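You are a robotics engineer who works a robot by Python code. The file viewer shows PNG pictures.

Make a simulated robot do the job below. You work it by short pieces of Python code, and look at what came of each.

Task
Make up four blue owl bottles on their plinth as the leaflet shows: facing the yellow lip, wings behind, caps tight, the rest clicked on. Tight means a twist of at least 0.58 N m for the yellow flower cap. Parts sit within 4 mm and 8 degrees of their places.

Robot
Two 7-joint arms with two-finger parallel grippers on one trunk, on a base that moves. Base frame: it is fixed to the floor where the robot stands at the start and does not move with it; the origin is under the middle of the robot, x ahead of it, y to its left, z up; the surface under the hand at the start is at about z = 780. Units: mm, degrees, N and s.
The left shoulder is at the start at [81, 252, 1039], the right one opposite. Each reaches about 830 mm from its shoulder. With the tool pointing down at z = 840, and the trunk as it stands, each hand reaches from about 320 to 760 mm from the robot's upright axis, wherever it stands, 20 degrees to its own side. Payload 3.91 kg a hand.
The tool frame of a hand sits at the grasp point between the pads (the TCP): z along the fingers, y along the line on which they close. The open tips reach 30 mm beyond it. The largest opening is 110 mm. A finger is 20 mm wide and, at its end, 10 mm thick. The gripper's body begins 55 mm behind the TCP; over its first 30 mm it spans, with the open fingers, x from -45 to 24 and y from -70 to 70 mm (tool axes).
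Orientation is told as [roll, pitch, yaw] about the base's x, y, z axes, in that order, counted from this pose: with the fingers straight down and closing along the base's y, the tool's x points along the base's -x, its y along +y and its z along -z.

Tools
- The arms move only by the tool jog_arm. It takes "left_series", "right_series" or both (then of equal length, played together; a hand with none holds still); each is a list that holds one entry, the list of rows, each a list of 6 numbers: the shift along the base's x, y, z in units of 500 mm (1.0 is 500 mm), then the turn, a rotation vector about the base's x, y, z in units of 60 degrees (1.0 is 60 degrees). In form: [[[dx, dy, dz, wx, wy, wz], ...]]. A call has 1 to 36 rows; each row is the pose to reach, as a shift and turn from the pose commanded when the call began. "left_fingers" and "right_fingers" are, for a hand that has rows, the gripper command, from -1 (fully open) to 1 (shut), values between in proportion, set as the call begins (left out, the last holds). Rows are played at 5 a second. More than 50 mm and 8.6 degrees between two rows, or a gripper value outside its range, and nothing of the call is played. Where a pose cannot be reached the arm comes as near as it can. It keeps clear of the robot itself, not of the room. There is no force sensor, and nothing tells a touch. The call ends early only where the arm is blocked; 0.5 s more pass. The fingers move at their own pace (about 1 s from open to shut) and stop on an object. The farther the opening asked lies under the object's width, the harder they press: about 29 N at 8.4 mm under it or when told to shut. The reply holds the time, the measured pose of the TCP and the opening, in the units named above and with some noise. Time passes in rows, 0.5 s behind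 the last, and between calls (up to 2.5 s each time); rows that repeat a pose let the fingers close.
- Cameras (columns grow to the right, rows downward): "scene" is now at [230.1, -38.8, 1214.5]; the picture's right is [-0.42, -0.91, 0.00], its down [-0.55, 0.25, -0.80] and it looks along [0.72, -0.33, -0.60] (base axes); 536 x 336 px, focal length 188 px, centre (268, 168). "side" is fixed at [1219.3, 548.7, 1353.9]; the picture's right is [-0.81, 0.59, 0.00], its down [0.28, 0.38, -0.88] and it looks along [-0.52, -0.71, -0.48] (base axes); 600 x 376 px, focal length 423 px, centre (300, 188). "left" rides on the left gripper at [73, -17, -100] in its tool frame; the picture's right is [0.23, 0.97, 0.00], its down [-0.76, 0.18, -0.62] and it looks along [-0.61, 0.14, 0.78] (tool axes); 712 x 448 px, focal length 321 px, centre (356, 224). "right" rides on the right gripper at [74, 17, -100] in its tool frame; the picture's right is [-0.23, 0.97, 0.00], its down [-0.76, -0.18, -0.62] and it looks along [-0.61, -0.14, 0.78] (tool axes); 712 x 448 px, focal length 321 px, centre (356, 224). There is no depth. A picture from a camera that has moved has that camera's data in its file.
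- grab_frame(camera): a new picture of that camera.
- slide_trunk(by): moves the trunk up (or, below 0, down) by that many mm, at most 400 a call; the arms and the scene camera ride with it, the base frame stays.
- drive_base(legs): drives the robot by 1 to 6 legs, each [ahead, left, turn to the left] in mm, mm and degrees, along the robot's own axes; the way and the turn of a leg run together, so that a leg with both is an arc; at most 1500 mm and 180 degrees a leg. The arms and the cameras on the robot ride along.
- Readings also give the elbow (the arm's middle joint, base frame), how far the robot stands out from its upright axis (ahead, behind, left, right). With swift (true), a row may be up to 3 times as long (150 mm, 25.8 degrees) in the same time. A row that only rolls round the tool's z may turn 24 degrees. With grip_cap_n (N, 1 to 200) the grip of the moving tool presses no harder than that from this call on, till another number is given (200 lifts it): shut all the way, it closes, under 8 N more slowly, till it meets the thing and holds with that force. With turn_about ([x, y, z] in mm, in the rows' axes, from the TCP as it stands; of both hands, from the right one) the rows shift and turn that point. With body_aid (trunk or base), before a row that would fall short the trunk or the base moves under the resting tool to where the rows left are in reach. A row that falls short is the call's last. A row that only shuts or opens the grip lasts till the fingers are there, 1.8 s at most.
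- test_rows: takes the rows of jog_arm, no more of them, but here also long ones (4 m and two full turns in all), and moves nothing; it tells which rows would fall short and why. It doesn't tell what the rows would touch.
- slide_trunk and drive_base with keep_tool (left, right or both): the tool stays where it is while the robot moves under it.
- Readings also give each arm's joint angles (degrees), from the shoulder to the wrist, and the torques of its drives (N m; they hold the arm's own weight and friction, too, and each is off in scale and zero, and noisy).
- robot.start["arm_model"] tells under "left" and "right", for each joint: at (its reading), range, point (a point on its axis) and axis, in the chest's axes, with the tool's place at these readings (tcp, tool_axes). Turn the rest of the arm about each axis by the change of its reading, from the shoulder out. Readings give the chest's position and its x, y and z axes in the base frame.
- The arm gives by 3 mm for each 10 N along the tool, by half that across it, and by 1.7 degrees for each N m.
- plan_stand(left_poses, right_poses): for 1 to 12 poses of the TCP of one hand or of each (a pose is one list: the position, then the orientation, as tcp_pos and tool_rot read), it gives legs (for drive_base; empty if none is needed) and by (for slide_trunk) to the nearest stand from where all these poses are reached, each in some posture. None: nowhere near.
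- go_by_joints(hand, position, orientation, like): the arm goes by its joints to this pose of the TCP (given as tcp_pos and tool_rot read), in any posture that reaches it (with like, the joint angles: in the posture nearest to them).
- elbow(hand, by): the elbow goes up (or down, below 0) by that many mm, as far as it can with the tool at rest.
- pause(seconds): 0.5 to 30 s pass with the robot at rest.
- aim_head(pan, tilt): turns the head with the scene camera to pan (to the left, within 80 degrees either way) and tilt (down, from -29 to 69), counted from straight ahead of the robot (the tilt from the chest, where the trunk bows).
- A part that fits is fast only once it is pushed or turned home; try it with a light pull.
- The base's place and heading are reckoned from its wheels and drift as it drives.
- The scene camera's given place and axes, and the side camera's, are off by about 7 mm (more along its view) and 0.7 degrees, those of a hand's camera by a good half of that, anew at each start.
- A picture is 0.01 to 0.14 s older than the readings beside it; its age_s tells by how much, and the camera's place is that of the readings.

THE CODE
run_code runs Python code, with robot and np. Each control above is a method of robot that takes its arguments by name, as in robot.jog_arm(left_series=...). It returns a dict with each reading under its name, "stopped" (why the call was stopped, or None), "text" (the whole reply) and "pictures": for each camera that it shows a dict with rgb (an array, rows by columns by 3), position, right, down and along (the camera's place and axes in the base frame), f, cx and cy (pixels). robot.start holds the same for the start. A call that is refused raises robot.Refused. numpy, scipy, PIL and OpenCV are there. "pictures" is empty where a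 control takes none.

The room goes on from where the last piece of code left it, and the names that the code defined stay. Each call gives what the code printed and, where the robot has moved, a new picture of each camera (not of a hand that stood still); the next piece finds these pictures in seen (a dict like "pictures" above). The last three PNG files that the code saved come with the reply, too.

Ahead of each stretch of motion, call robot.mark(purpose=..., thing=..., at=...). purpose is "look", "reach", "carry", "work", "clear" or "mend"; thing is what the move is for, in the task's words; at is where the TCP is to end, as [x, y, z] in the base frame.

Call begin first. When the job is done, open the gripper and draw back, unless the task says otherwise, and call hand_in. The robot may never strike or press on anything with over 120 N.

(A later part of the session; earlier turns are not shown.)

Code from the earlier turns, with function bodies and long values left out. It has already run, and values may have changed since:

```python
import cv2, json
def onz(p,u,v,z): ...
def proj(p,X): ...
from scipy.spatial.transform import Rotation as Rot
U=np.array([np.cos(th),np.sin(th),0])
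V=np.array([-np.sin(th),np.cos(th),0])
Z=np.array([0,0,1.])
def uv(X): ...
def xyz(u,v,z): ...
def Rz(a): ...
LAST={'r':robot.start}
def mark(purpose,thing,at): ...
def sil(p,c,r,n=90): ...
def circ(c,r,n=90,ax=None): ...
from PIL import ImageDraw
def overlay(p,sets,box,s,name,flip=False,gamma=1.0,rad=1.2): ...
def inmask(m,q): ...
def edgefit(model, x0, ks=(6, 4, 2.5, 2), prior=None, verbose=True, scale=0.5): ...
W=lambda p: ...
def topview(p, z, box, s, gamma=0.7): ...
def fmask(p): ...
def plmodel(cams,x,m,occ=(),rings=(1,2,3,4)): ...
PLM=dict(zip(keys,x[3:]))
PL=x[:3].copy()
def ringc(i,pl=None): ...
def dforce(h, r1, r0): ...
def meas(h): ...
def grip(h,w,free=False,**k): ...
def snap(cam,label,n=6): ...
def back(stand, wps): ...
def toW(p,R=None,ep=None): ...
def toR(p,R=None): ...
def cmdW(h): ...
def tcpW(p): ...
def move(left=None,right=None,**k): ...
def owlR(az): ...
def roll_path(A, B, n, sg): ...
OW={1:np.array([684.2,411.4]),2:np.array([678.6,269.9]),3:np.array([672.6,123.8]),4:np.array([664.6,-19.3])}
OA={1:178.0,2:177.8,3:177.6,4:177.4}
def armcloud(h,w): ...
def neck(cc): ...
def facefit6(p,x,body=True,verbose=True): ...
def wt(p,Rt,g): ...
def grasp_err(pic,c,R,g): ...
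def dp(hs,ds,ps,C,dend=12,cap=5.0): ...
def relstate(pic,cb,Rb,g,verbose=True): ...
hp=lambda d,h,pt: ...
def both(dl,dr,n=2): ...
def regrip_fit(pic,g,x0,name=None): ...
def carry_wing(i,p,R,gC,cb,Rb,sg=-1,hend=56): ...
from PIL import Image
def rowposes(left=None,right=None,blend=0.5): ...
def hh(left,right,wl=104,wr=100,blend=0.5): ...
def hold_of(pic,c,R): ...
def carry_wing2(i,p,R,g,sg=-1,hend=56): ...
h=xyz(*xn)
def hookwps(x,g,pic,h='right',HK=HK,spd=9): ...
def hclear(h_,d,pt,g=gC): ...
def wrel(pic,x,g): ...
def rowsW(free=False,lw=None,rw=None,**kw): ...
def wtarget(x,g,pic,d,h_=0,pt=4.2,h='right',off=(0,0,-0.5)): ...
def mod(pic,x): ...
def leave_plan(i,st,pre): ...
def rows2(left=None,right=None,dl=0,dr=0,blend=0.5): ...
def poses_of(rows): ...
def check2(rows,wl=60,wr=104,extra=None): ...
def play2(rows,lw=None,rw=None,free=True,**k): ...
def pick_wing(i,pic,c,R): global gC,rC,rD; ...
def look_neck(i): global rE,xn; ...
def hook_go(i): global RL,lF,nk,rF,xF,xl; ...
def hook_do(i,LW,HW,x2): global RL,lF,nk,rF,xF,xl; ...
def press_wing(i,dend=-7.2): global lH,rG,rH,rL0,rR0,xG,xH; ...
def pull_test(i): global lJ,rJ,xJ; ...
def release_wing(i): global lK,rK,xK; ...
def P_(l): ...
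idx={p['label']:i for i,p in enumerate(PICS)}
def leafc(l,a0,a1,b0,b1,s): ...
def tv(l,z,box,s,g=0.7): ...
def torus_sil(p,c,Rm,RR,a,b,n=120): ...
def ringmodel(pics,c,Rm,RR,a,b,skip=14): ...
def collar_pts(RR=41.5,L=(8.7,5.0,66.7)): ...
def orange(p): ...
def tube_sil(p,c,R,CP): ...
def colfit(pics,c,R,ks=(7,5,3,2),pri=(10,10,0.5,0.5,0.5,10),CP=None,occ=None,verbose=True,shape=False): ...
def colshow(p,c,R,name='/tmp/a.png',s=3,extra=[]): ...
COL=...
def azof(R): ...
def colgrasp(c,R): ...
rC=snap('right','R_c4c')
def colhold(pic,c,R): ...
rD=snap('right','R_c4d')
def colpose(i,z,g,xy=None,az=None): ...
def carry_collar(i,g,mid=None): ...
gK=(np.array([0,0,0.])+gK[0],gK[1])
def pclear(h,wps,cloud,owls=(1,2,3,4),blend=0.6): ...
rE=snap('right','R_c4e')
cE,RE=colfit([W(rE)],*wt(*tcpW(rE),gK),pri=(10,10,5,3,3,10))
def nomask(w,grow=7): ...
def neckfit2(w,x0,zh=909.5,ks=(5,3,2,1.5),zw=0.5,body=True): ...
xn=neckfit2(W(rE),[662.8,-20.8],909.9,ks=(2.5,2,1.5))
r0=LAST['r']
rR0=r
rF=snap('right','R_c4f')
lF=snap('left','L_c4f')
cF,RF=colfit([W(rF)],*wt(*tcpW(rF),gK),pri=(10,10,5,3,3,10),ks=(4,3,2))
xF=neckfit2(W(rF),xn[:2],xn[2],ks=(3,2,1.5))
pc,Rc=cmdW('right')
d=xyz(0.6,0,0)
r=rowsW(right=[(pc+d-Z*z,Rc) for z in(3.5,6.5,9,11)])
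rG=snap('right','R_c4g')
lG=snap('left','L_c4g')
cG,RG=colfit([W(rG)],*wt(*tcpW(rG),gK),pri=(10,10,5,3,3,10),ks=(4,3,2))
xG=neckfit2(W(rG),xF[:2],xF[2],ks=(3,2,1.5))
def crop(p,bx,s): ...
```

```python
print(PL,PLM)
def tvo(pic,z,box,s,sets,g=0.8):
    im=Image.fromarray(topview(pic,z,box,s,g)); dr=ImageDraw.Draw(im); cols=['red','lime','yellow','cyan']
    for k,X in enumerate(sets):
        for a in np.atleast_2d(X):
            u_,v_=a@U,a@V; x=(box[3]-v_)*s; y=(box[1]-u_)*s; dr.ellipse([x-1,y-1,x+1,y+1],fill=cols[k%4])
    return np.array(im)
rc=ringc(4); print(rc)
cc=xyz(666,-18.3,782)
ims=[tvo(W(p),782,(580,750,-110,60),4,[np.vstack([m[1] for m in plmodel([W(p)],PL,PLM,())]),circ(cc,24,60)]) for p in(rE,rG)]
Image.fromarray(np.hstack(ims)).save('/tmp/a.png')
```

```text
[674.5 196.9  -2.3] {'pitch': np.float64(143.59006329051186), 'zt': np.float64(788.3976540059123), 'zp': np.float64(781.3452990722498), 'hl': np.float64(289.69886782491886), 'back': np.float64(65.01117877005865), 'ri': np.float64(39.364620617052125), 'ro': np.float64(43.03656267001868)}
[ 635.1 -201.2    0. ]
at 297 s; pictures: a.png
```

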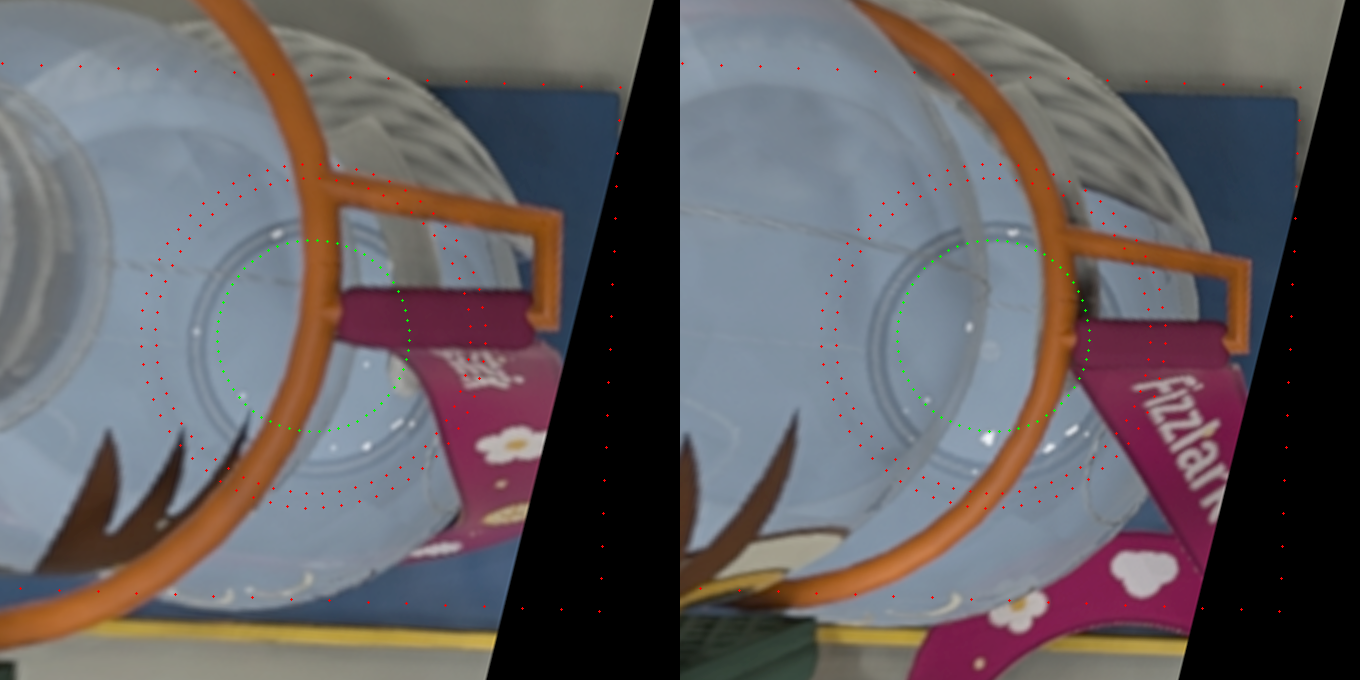

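```python
pc,Rc=cmdW('right'); pm,_=toW(*meas('right')); lag=pm-pc
r=rowsW(right=[(pc+Z*lag[2]*0.6,Rc),(pc+Z*(lag[2]+1.5),Rc),(pc+Z*(lag[2]+4.5),Rc)])
print(dforce('right',r,rR0))
rH=snap('right','R_c4h'); lH=snap('left','L_c4h')
Image.fromarray(np.hstack([crop(p,(560,20,712,200),4.6) for p in(lG,lH)])).save('/tmp/b.png')
Image.fromarray(np.hstack([crop(p,(240,0,490,320),2.8) for p in(rG,rH)])).save('/tmp/a.png')
```

```text
right at [663.5 -17.6 916.1] lag [-0.7  0.6 -0.3] [0.1 0.  0.2] w 88.0 q [132, 6, -91, 79, 98, -92, -17] tq [19.47, 0.4, 6.75, 0.13, 0.07, -0.46, 0.14]
[-1.2 -0.9  1.8  0.1 -0.2 -0.1]
at 298 s; pictures: scene, right, side, b.png, a.png
```

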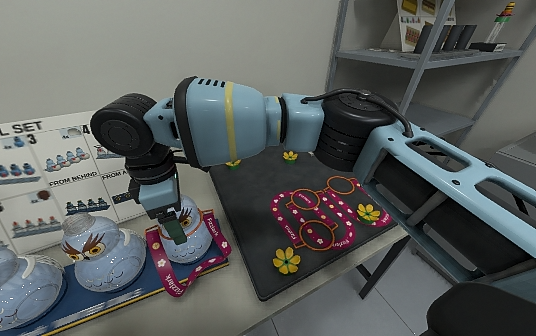

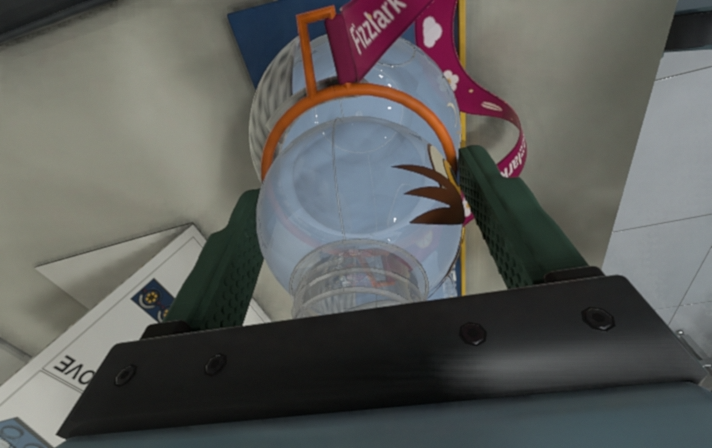

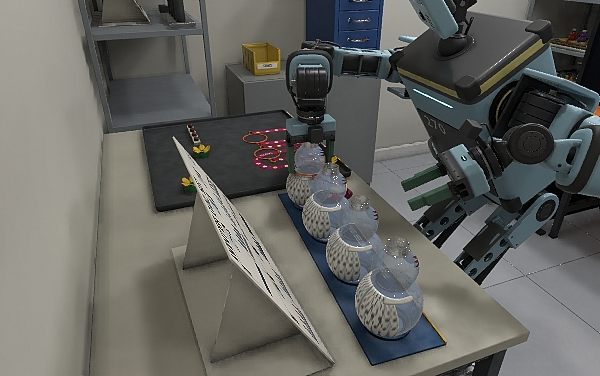

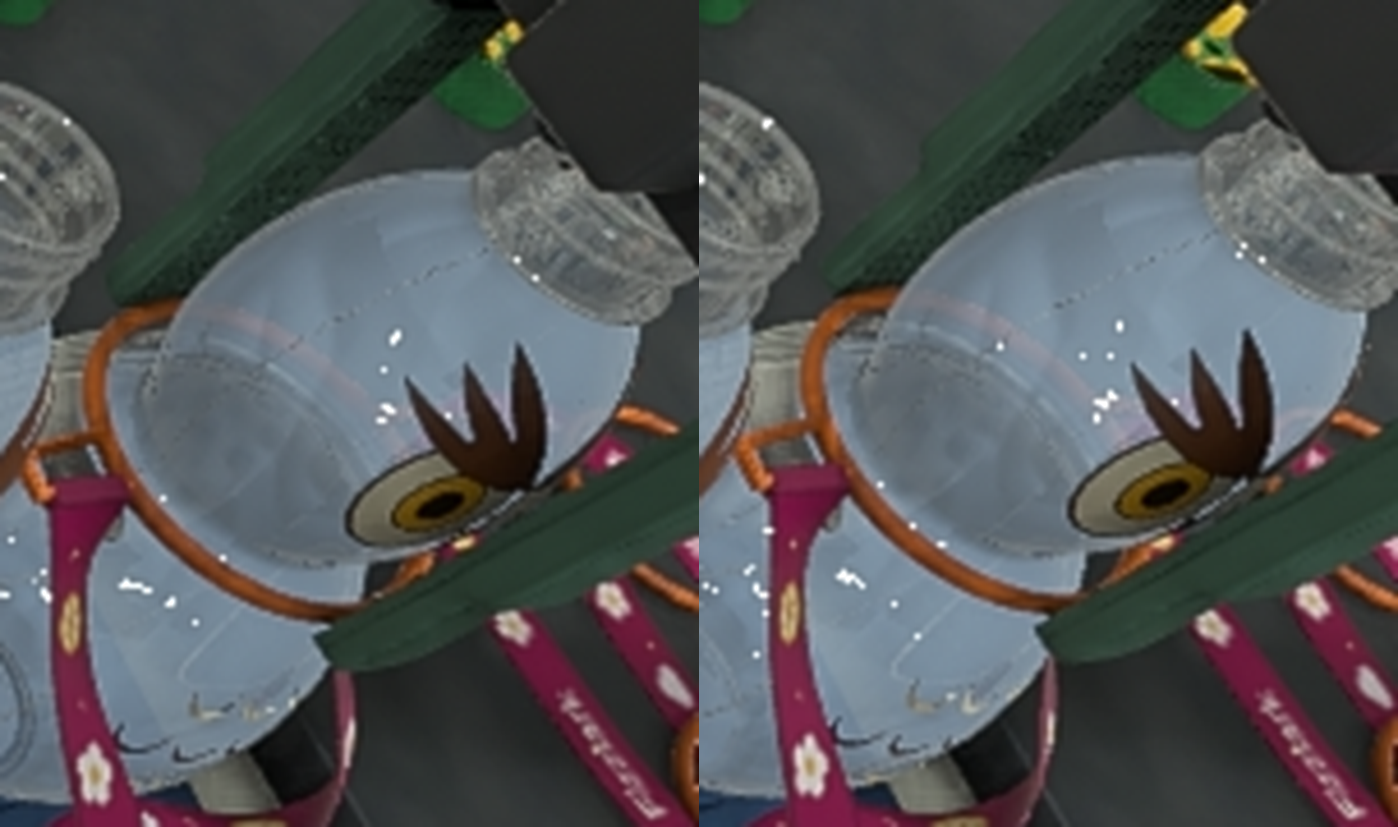

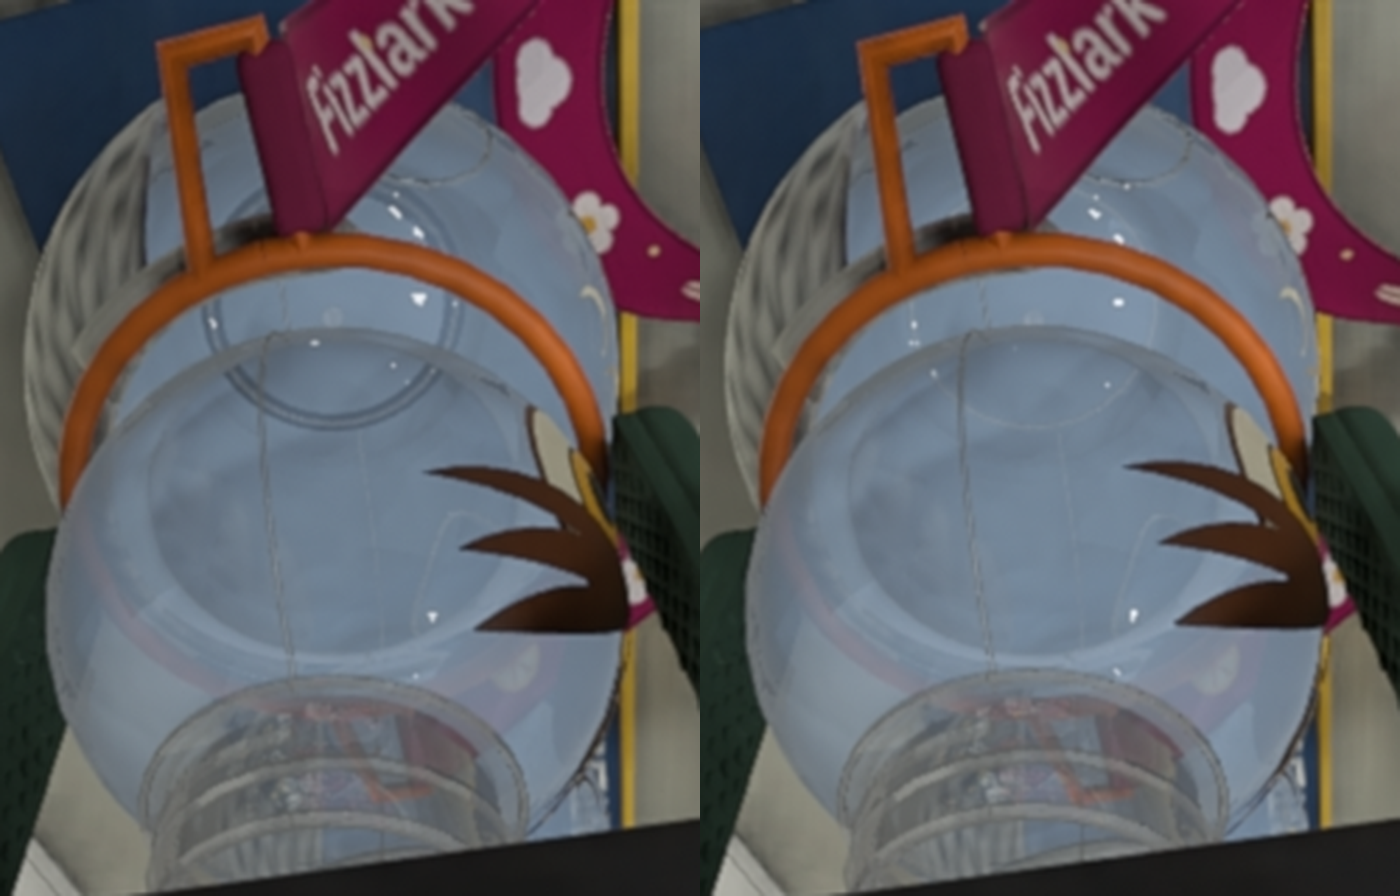

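```python
def collar_done(i,nxt,stand=None,dz=5.0,az_add=0,sg=0):
    pc,Rc=cmdW('right')
    r=rowsW(right=[(pc-Z*dz*0.6,Rc),(pc-Z*dz,Rc)]); print(dforce('right',r,rR0))
    return snap('right','R_c%di'%i)
rI=collar_done(4,'C')
mark('clear','collar on owl 4',toR(cmdW('right')[0]+Z*100))
def to_collar(key,stand=None,sg=0):
    pg,Rg=colgrasp(*COL[key]); pre=(pg+Z*50,Rg)
    if stand is not None: pre=back(stand,[pre])[0]
    p,Rt=cmdW('right'); u0,v0,z0=uv(p); u1,v1,_=uv(pre[0]); Rs,ro=roll_path(Rt,pre[1],4,sg); print('roll',round(ro))
    f=lambda t,z:xyz(u0+(u1-u0)*t,v0+(v1-v0)*t,z)
    vv=min(v0-100,-130); t=(vv-v0)/(v1-v0)
    return [(p+Z*15,Rt,10),(f(0,1012),Rt,35),(f(t,1012),Rs[1]),pre+(42,)],pg
go,pg=to_collar('C')
rows=rows2(right=go,dr=1,blend=0.6); check2(rows); pclear('right',go,armcloud('right',102))
Image.fromarray(np.hstack([crop(p,(240,0,490,320),2.2) for p in(rH,rI)])).save('/tmp/a.png')
```

```text
right at [663.7 -18.1 912. ] lag [-0.6  0.1  0.6] [0.  0.1 0.2] w 88.0 q [131, 6, -91, 79, 98, -92, -17] tq [17.84, 0.36, 5.89, 0.26, -0.14, -0.27, 0.07]
[-0.8 -0.8 -1.8  0.2 -0.4  0. ]
roll -3
20 rows; hand-hand [239, 240, 242, 242, 246, 257, 286, 325, 364, 399, 433, 469, 504, 540, 575, 610, 646, 682, 706, 711]
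every row is in reach
clear owls 7 (at 0.00) leaflet 220 lowest 833
at 299 s; pictures: scene, right, side, a.png
```

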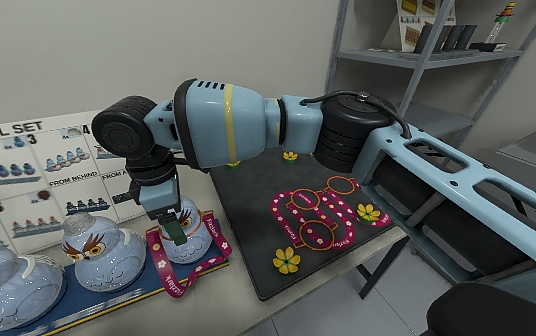

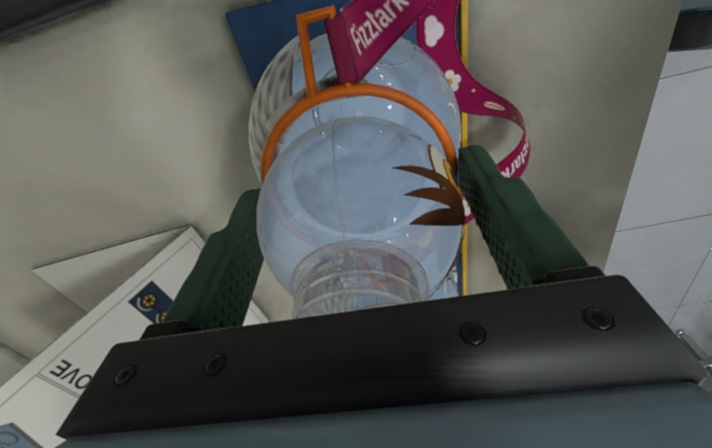

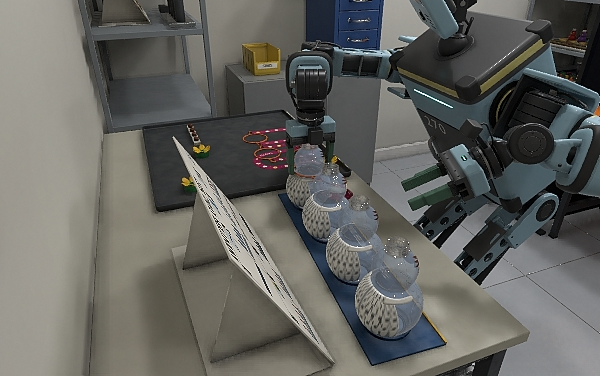

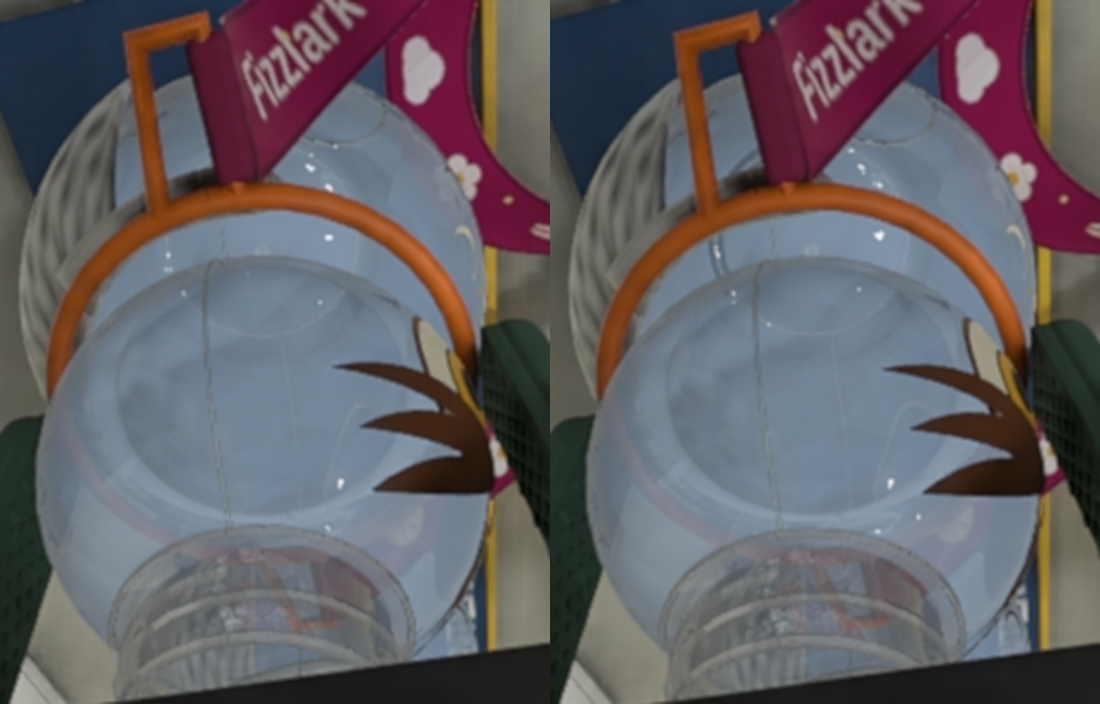

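```python
rows=rows2(right=go,dr=2,blend=0.6)
mark('reach','collar for owl 3',toR(pg))
r=play2(rows,rw=102)
rB=snap('right','R_c3b'); sB=snap('scene','S_c3b'); dB=snap('side','D_c3b'); lB=snap('left','L_c3b')
c,R=colfit([W(rB)],*COL['C']); colshow(W(rB),c,R,s=2)
for i in (2,3,4):
    try: x=facefit6(W(lB),[*OW[i],909,OA[i]])
    except Exception as ex: print(i,'no fit')
```

```text
right at [ 688.5 -501.1  864.1] lag [-0.6 -1.6  1.4] [-0.1 -0.1 -0.1] w 102.1 q [125, 63, -91, 82, 91, -90, -72] tq [14.04, -1.54, 7.09, 0.39, -0.01, -0.33, 0.06]
collar [ 687.3 -500.6  786. ] az 181.6 up [ 0.1 -0.1] n 248 med 0.19 
L_c3b 15 23 34 [673.  270.8 911.6 178.6  -0.2  -0.6] rms 0.5 sd [0.3 0.2 0.5 0.3 0.1 0.2]
L_c3b 9 30 34 [669.4 124.8 912.1 178.1  -0.7  -0.2] rms 0.65 sd [0.4 0.5 0.6 0.5 0.3 0.2]
L_c3b 6 32 29 [659.9 -12.7 913.3 178.7  -0.    0.1] rms 0.37 sd [0.5 1.2 0.5 0.6 0.5 0.3]
at 304 s; pictures: scene, right, side, a.png
```

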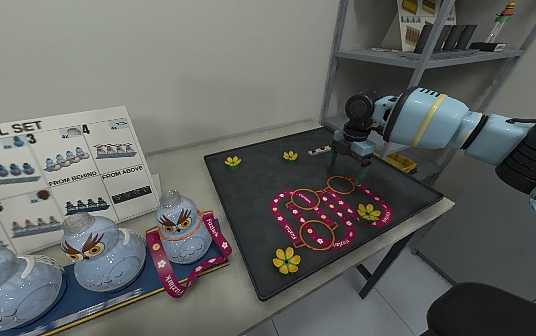

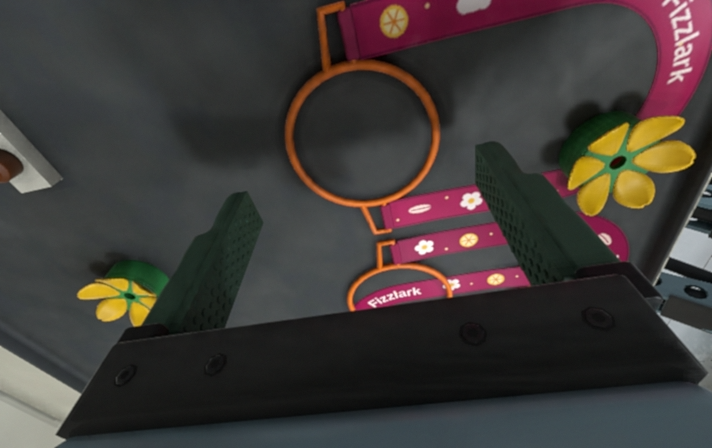

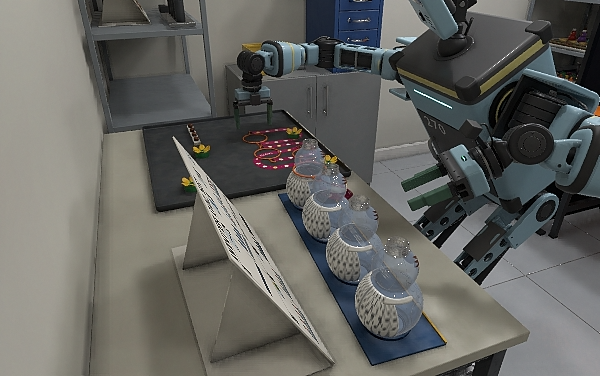

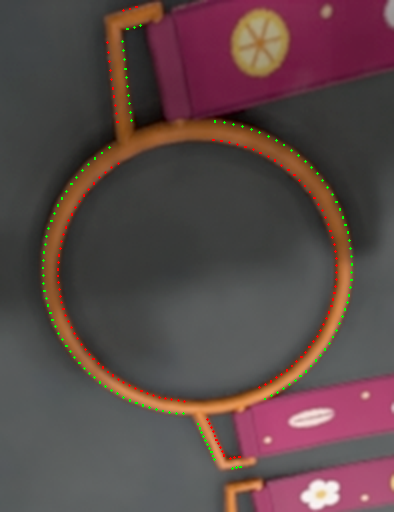

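```python
Image.fromarray(np.hstack([(255*(crop(rB,(520,60,712,270),4)/255.)**0.65).astype(np.uint8),(255*(crop(sB,(335,180,405,240),10)/255.)**0.65).astype(np.uint8)[:600].repeat(1,0).tolist() and np.pad((255*(crop(sB,(335,180,400,240),10)/255.)**0.65).astype(np.uint8),((0,240),(0,0),(0,0)))])).save('/tmp/a.png')
print([l for l in idx if l in('R0','R1','R20','R21')])
Image.fromarray(np.hstack([crop(P_(l),(0,0,712,448),1) for l in('R0','R20')])).save('/tmp/b.png')
```

```text
['R0', 'R1', 'R20', 'R21']
at 304 s; pictures: a.png, b.png
```

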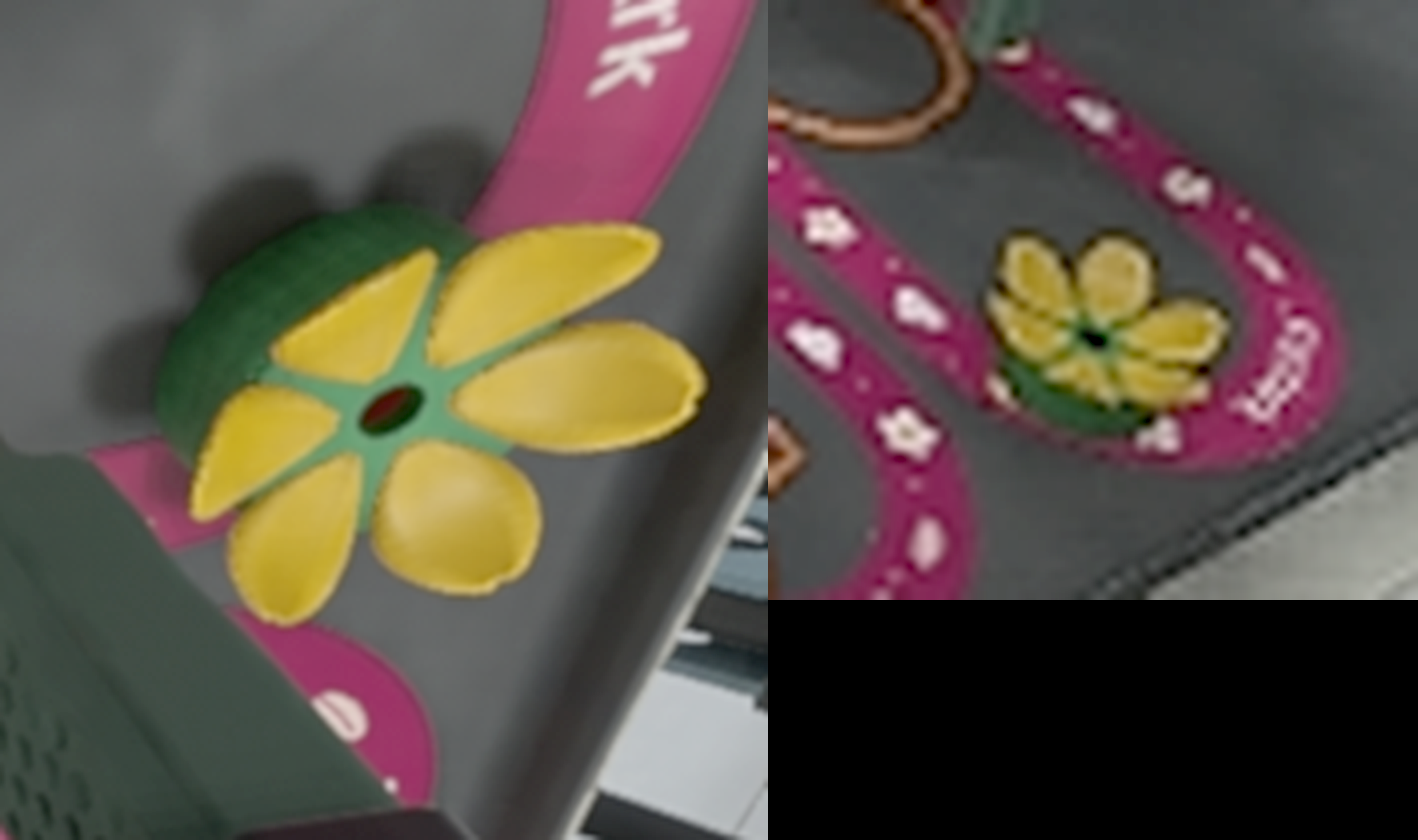

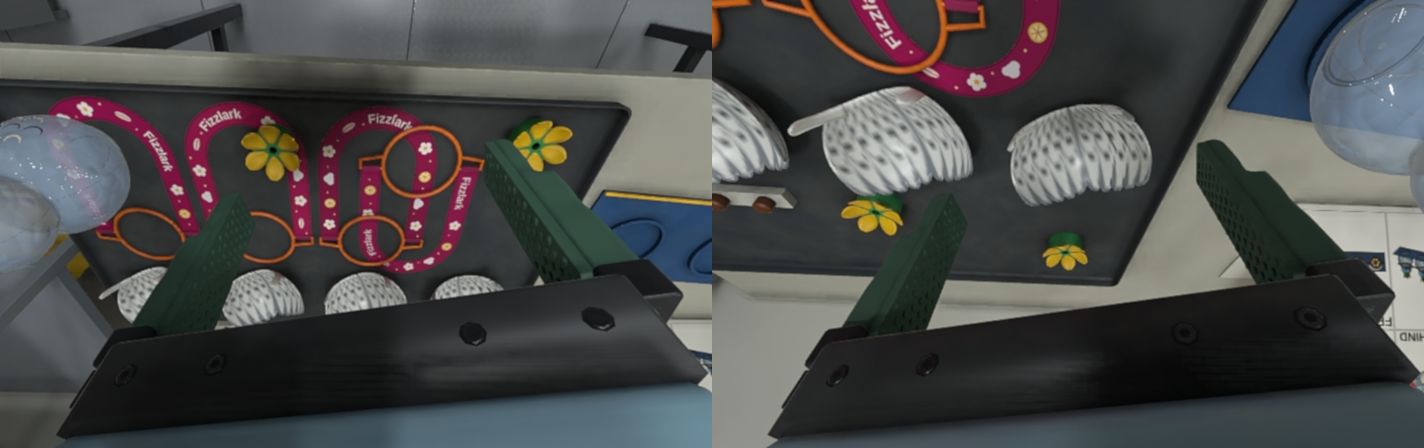

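```python
def pick_collar(i,pic,c,R,zc=812.4):
    global rC,rD,gK,r0
    r0=LAST['r']; pg,Rg=colgrasp(c,R); pg=xyz(*uv(pg)[:2],zc)
    p,Rt=tcpW(pic); pc,Rc=cmdW('right'); off=pc-p; off[2]=0
    if np.abs(np.degrees(Rot.from_matrix(Rg@Rt.T).as_rotvec()))[2]>90: Rg=Rz(180)@Rg
    r=move(right=[(pg+off+Z*8,Rg@Rt.T@Rc,18),(pg+off,Rg@Rt.T@Rc,5)],free=False); print(dforce('right',r,r0))
    rC=snap('right','R_c%dc'%i); cC,RC=colfit([W(rC)],c,R,pri=(10,10,5,2,2,10)); g=colhold(rC,cC,RC); a=-g[1].T@g[0]
    assert abs(a[0])<3.5 and abs(a[1])<4 and a[2]<31.0,a
    r=grip('right',60); assert 86<r['right_gripper_width']<90
    rD=snap('right','R_c%dd'%i); cD,RD=colfit([W(rD)],cC,RC,pri=(10,10,5,3,3,10)); gK=colhold(rD,cD,RD)
pick_collar(3,rB,c,R)
mark('carry','collar for owl 3',toR(colpose(3,882,gK)[0]))
p,Rt=cmdW('right'); r=move(right=[(p+Z*12,Rt,8),(p+Z*75,Rt,25)])
sE=snap('scene','S_c3e'); rE=snap('right','R_c3l')
Image.fromarray(np.hstack([(255*(crop(p,(300,150,420,250),5.5)/255.)**0.75).astype(np.uint8) for p in(sB,sE)])).save('/tmp/a.png')
```

```text
right at [ 687.9 -497.6  816. ] lag [0.3 1.2 3.6] [-0.1 -0.  -0.2] w 101.9 q [120, 62, -92, 82, 89, -85, -72] tq [12.31, -0.34, 5.22, 2.03, 0.24, -0.16, 0.13]
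[-8.8  2.2 -4.  -0.1 -1.7 -0.1]
collar [ 686.7 -500.1  785.9] az 181.7 up [ 0.2 -0.4] n 248 med 0.23 
ring in tool [ 1.4  1.1 30.1] axis [ 0.4 -0.2] yaw 89.7
  right at [ 687.6 -498.3  815.4] lag [-0.1  0.5  3. ] [-0.   0.   0.2] w 88.1 q [120, 62, -92, 82, 89, -85, -72] tq [11.5, -0.62, 4.69, 0.94, 0.18, -0.54, 0.02]
collar [ 687.6 -500.4  785.2] az 181.7 up [ 0.2 -0.7] n 225 med 0.24 
ring in tool [ 1.  -0.2 30.2] axis [ 0.7 -0.1] yaw 90.1
  right at [ 688.2 -497.9  887.4] lag [0.6 0.9 0. ] [-0.  -0.1  0.1] w 88.1 q [128, 62, -90, 82, 92, -94, -72] tq [14.64, -2.86, 6.76, 0.71, 0.18, -0.38, 0.07]
at 308 s; pictures: scene, right, side, a.png
```

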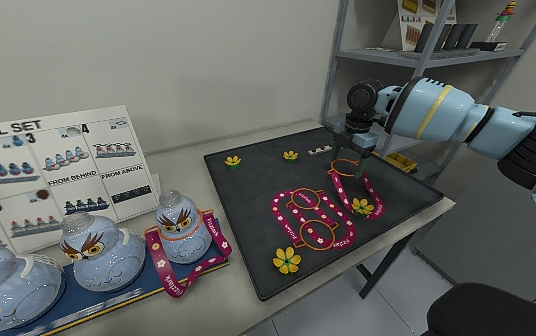

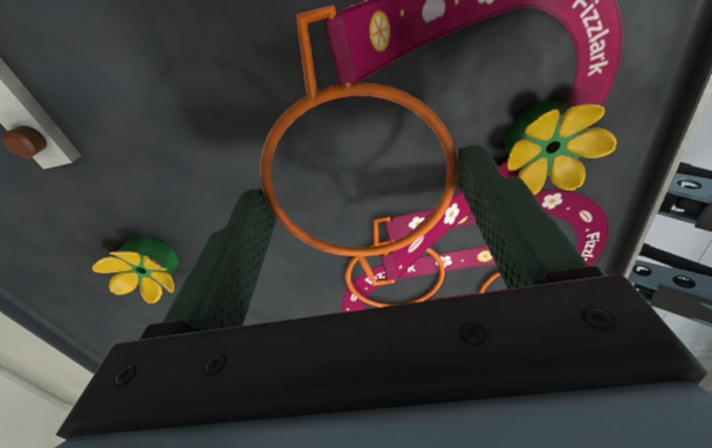

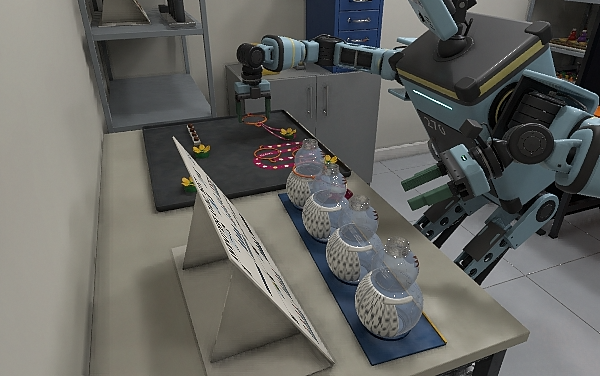

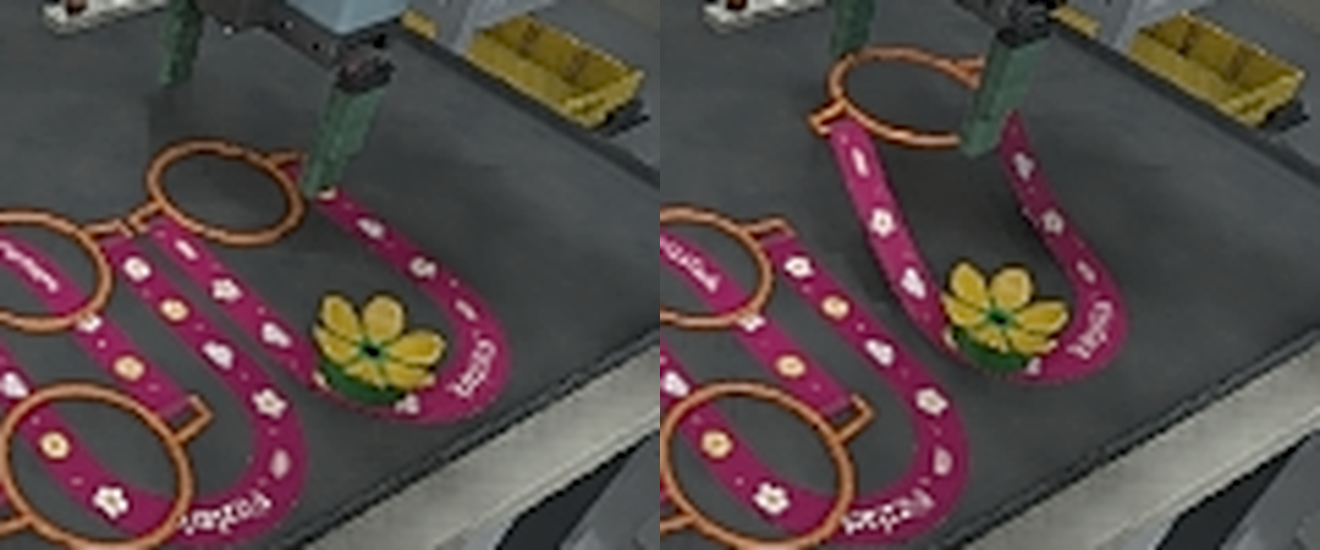

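```python
def gcrop(p,bx,s,g=0.7): return (255*(crop(p,bx,s)/255.)**g).astype(np.uint8)
A=np.hstack([gcrop(P_('R_w3e'),(605,70,700,135),7),gcrop(P_('R_w4e'),(475,100,570,165),7)])
B=np.hstack([gcrop(P_('R_w2c'),(235,240,330,305),7),gcrop(P_('R_w3c'),(395,245,490,310),7)])
Image.fromarray(np.vstack([A,B])).save('/tmp/a.png')
Image.fromarray(np.hstack([gcrop(P_('R_c3d'),(520,90,712,270),4),gcrop(rE,(480,70,660,250),4)])).save('/tmp/b.png')
Image.fromarray(gcrop(P_('L_w4f'),(0,0,240,220),5)).save('/tmp/c.png')
```

```text
at 308 s; pictures: a.png, b.png, c.png
```

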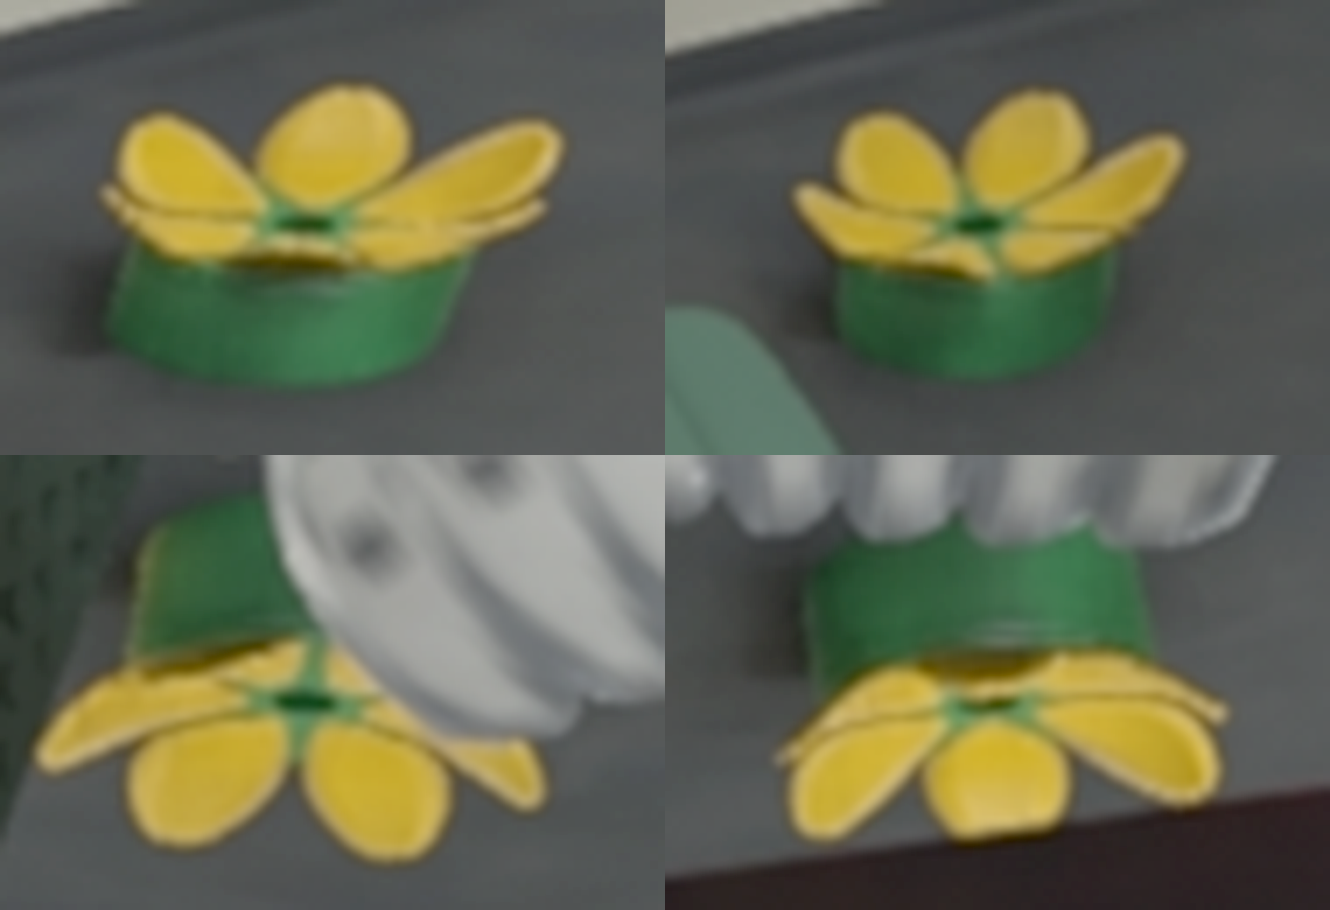

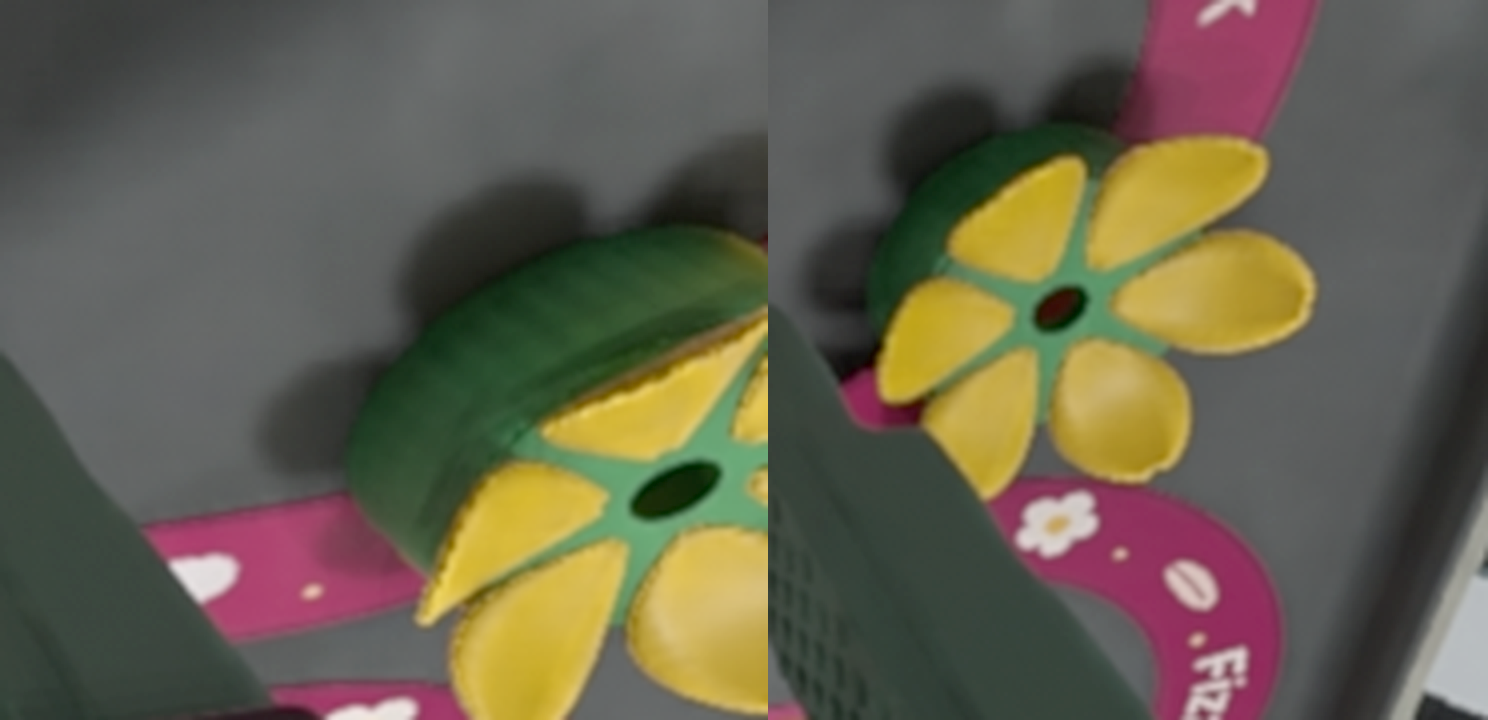

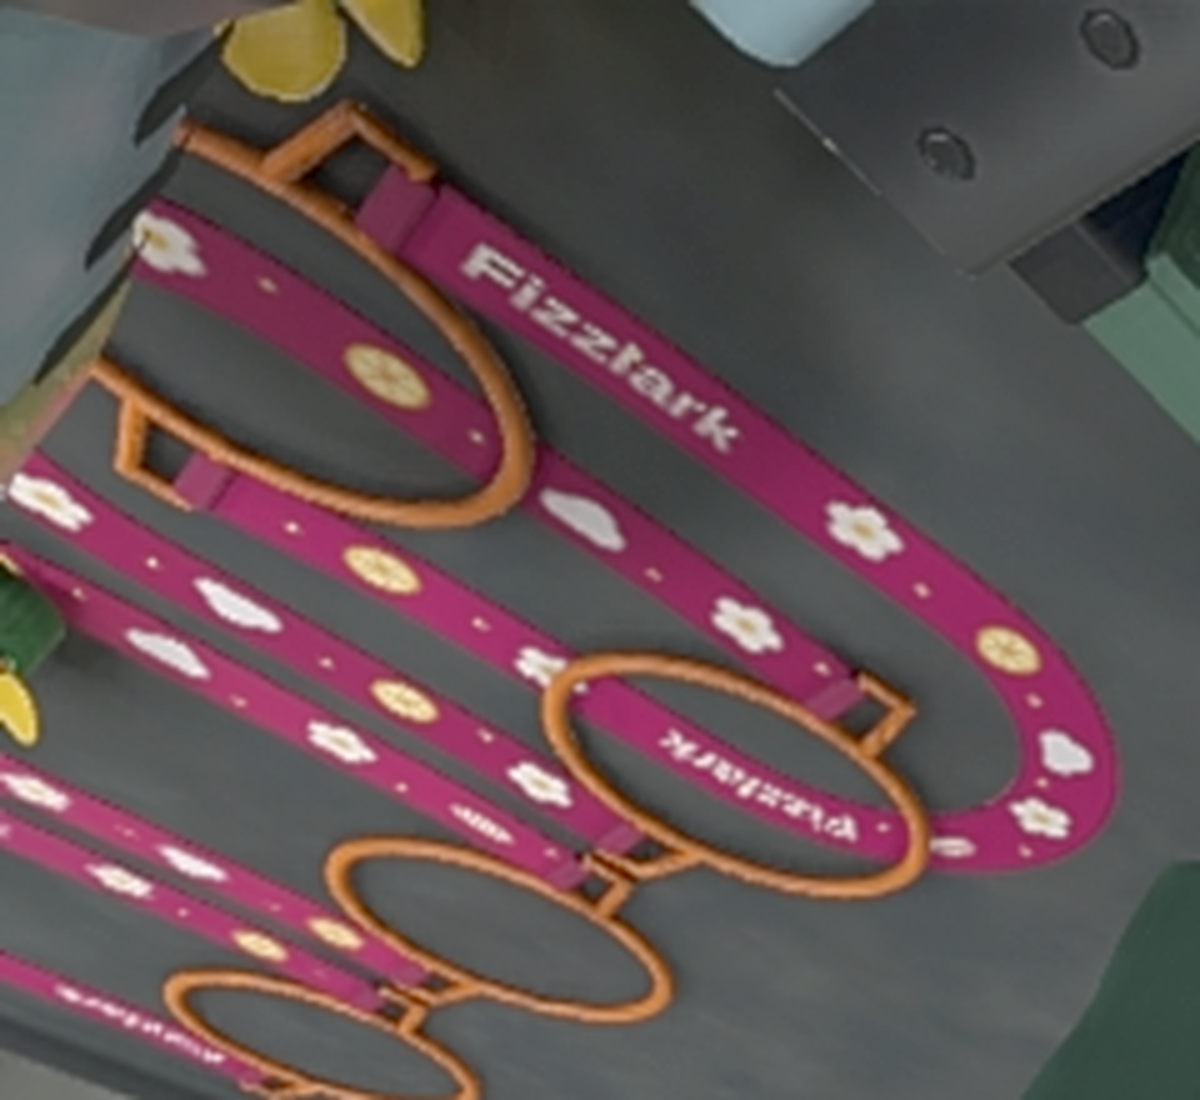

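```python
CS=np.array([6.0,29.5,8.2,0.2,16.5,0.25,0.015,0.02,21.0,15.5,3.3])   # r0,r1,w,k,z0,a,b,c,skirt r,top z,hole r
def petal(S,n=36):
    t=np.linspace(0,2*np.pi,n,endpoint=False); r=S[0]+(S[1]-S[0])*(1-np.cos(t))/2; y=S[2]*np.sin(t)*(1-S[3]*np.cos(t)); d=r-S[0]
    return np.stack([r,y,S[4]+S[5]*d+S[6]*d*d+S[7]*y*y],1)
def capparts(p,c,R,S):
    out=[]; o=p['position']
    if '_m' not in p: p['_m']=cv2.erode(fmask({a:b for a,b in p.items() if a!='hide'}),np.ones((5,5),np.uint8))
    v=R.T@(o-c-R[:,2]*22); v/=np.linalg.norm(v)
    for k in range(6):
        X=c+petal(S)@(R@Rz(60*k)).T; n=Rz(60*k)@np.array([-0.6,0,0.8])
        out.append((p,X,inmask(p['_m'],proj(p,X))&(n@v>0.45),dict(chan=(1.0,0.2,-1.0),sign=-1,minG=6)))
    t=np.linspace(0,2*np.pi,60,endpoint=False); e=np.stack([np.cos(t),np.sin(t),0*t],1)
    X=c+(e*S[8])@R.T; hv=v[:2]/np.linalg.norm(v[:2])
    a=np.asarray(p['rgb'],float); 
    if '_y' not in p: p['_y']=cv2.erode(1-((a[...,0]-a[...,2]>35)).astype(np.uint8),np.ones((5,5),np.uint8))
    out.append((p,X,inmask(p['_m'],proj(p,X))&inmask(p['_y'],proj(p,X))&(e[:,:2]@hv>0.15),dict(chan=(-0.8,1.0,-0.2),sign=-1,minG=1.5)))
    X=c+(e[::3]*S[10]+[0,0,S[9]])@R.T
    out.append((p,X,inmask(p['_m'],proj(p,X)),dict(chan=(0,1.0,0.3),sign=1,minG=6)))
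    return out
def yellow_score(p,c,R,S):
    a=np.asarray(p['rgb'],float); y=((a[...,0]-a[...,2]>45)&(a[...,1]>0.68*a[...,0])).astype(np.uint8); m=np.zeros_like(y)
    for k in range(6): cv2.fillPoly(m,[np.round((proj(p,c+petal(S)@(R@Rz(60*k)).T)-.5)*8).astype(np.int32)],1,shift=3)
    q=proj(p,c+R[:,2]*22).astype(int); rr=int(p['f']*45/np.linalg.norm(c-p['position'])*1.4); sl=(slice(max(q[1]-rr,0),q[1]+rr),slice(max(q[0]-rr,0),q[0]+rr))
    fm=fmask({k:v for k,v in p.items() if k!='hide'})[sl]
    return (m[sl]&y[sl]&fm).sum()/max(((m[sl]|y[sl])&fm).sum(),1)
def capsearch(p,u,v,z=782.9,rng=9,S=None):
    S=CS if S is None else S; best=(0,)
    for st_,n,az_ in((3,int(rng/3),np.arange(0,60,10.)),(1,2,None)):
        if az_ is None: u,v=best[1:3]; az_=best[3]+np.arange(-6,7,3.)
        for du in np.arange(-n,n+1)*st_:
            for dv in np.arange(-n,n+1)*st_:
                for az in az_:
                    s=yellow_score(p,xyz(u+du,v+dv,z),owlR(az),S)
                    if s>best[0]: best=(s,u+du,v+dv,az)
    return best
pE=W(rE); h=onz(pE,np.array([553.0,147.0]),798.5); print(uv(h))
CP0=[(W(rE),uv(h)[:2]),(W(P_('R_c3b')),(547,-468)),(W(P_('R_w3e')),(944,-210)),(W(P_('R_w4e')),(944,-210)),(W(P_('R_w3b')),(880,-424)),(W(P_('R_w3a')),(880,-424)),(W(P_('R_c3l')),(880,-424))]
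G=[capsearch(p,*x) for p,x in CP0]; print(np.round(G,2))
```

```text
Traceback (most recent call last):
  File "code246", line 36, in <module>
    pE=W(rE); h=onz(pE,np.array([553.0,147.0]),798.5); print(uv(h))
                ~~~^^^^^^^^^^^^^^^^^^^^^^^^^^^^^^^^^^
TypeError: onz() missing 1 required positional argument: 'z'
at 308 s; pictures: none, as the robot has not moved
```

```python
h=onz(pE,553.0,147.0,798.5); print(uv(h))
CP0=[(W(rE),uv(h)[:2]),(W(P_('R_c3b')),(547,-468)),(W(P_('R_w3e')),(944,-210)),(W(P_('R_w4e')),(944,-210)),(W(P_('R_w3b')),(880,-424)),(W(P_('R_w3a')),(880,-424)),(W(P_('R_c3l')),(880,-424))]
G=[capsearch(p,*x,rng=12) for p,x in CP0]; print(np.round(G,2))
def md(x):
    out=[]
    for k,(p,_) in enumerate(CP0):
        y=x[11+3*k:14+3*k]; out+=capparts(p,xyz(y[0],y[1],782.9+(0.6 if k<2 else 0)),owlR(y[2]),x[:11])
    return out
x0=np.r_[CS,np.array(G)[:,1:].ravel()]
xc=edgefit(md,x0,ks=(4,3,2,1.5),prior=lambda x:(x[:11]-CS)*np.array([.2,.2,.2,2,.2,2,20,20,.2,.2,.2]))
print(np.round(xc[:11],3)); print(np.round(xc[11:].reshape(-1,3),1))
def capshow(p,c,R,S=None,H=420,extra=[]):
    S=CS if S is None else S; parts=capparts(p,c,R,S); X=np.vstack([m[1] for m in parts]); q=proj(p,X); Hh,Ww=p['rgb'].shape[:2]
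    bx=(int(max(q[:,0].min()-8,0)),int(max(q[:,1].min()-8,0)),int(min(q[:,0].max()+8,Ww)),int(min(q[:,1].max()+8,Hh)))
    im=overlay(p,[np.vstack([m[1][m[2]] for m in parts])]+extra,bx,H/(bx[3]-bx[1]),None,False,gamma=0.7,rad=1); return np.array(im.resize((im.width,H)))
ims=[capshow(p,xyz(*xc[11+3*k:13+3*k],782.9+(0.6 if k<2 else 0)),owlR(xc[13+3*k]),xc[:11]) for k,(p,_) in enumerate(CP0)]
a=np.hstack(ims[:3]);b=np.hstack(ims[4:]); w_=max(a.shape[1],b.shape[1])
Image.fromarray(np.vstack([np.pad(t,((0,0),(0,w_-t.shape[1]),(0,0))) for t in(a,b)])).save('/tmp/a.png')
```

```text
[ 573.4 -468.7  798.5]
[[   0.8  576.4 -471.6    0. ]
 [   0.8  555.  -472.     3. ]
 [   0.8  942.  -203.    20. ]
 [   0.8  941.  -203.    20. ]
 [   0.8  881.  -422.    23. ]
 [   0.8  882.  -420.    20. ]
 [   0.8  881.  -423.    23. ]]
fit n 940 med 0.18 inl 0.94
[ 7.  29.3  8.5  0.5 18.   0.3  0.  -0.  21.4 16.6  2.1]
[[ 575.  -470.2   -0.7]
 [ 553.1 -470.6    1.7]
 [ 946.6 -206.5   18.3]
 [ 947.4 -205.9   18.4]
 [ 886.8 -418.7   22.4]
 [ 888.  -421.4   22.7]
 [ 885.1 -419.7   22.7]]
at 308 s; pictures: a.png
```

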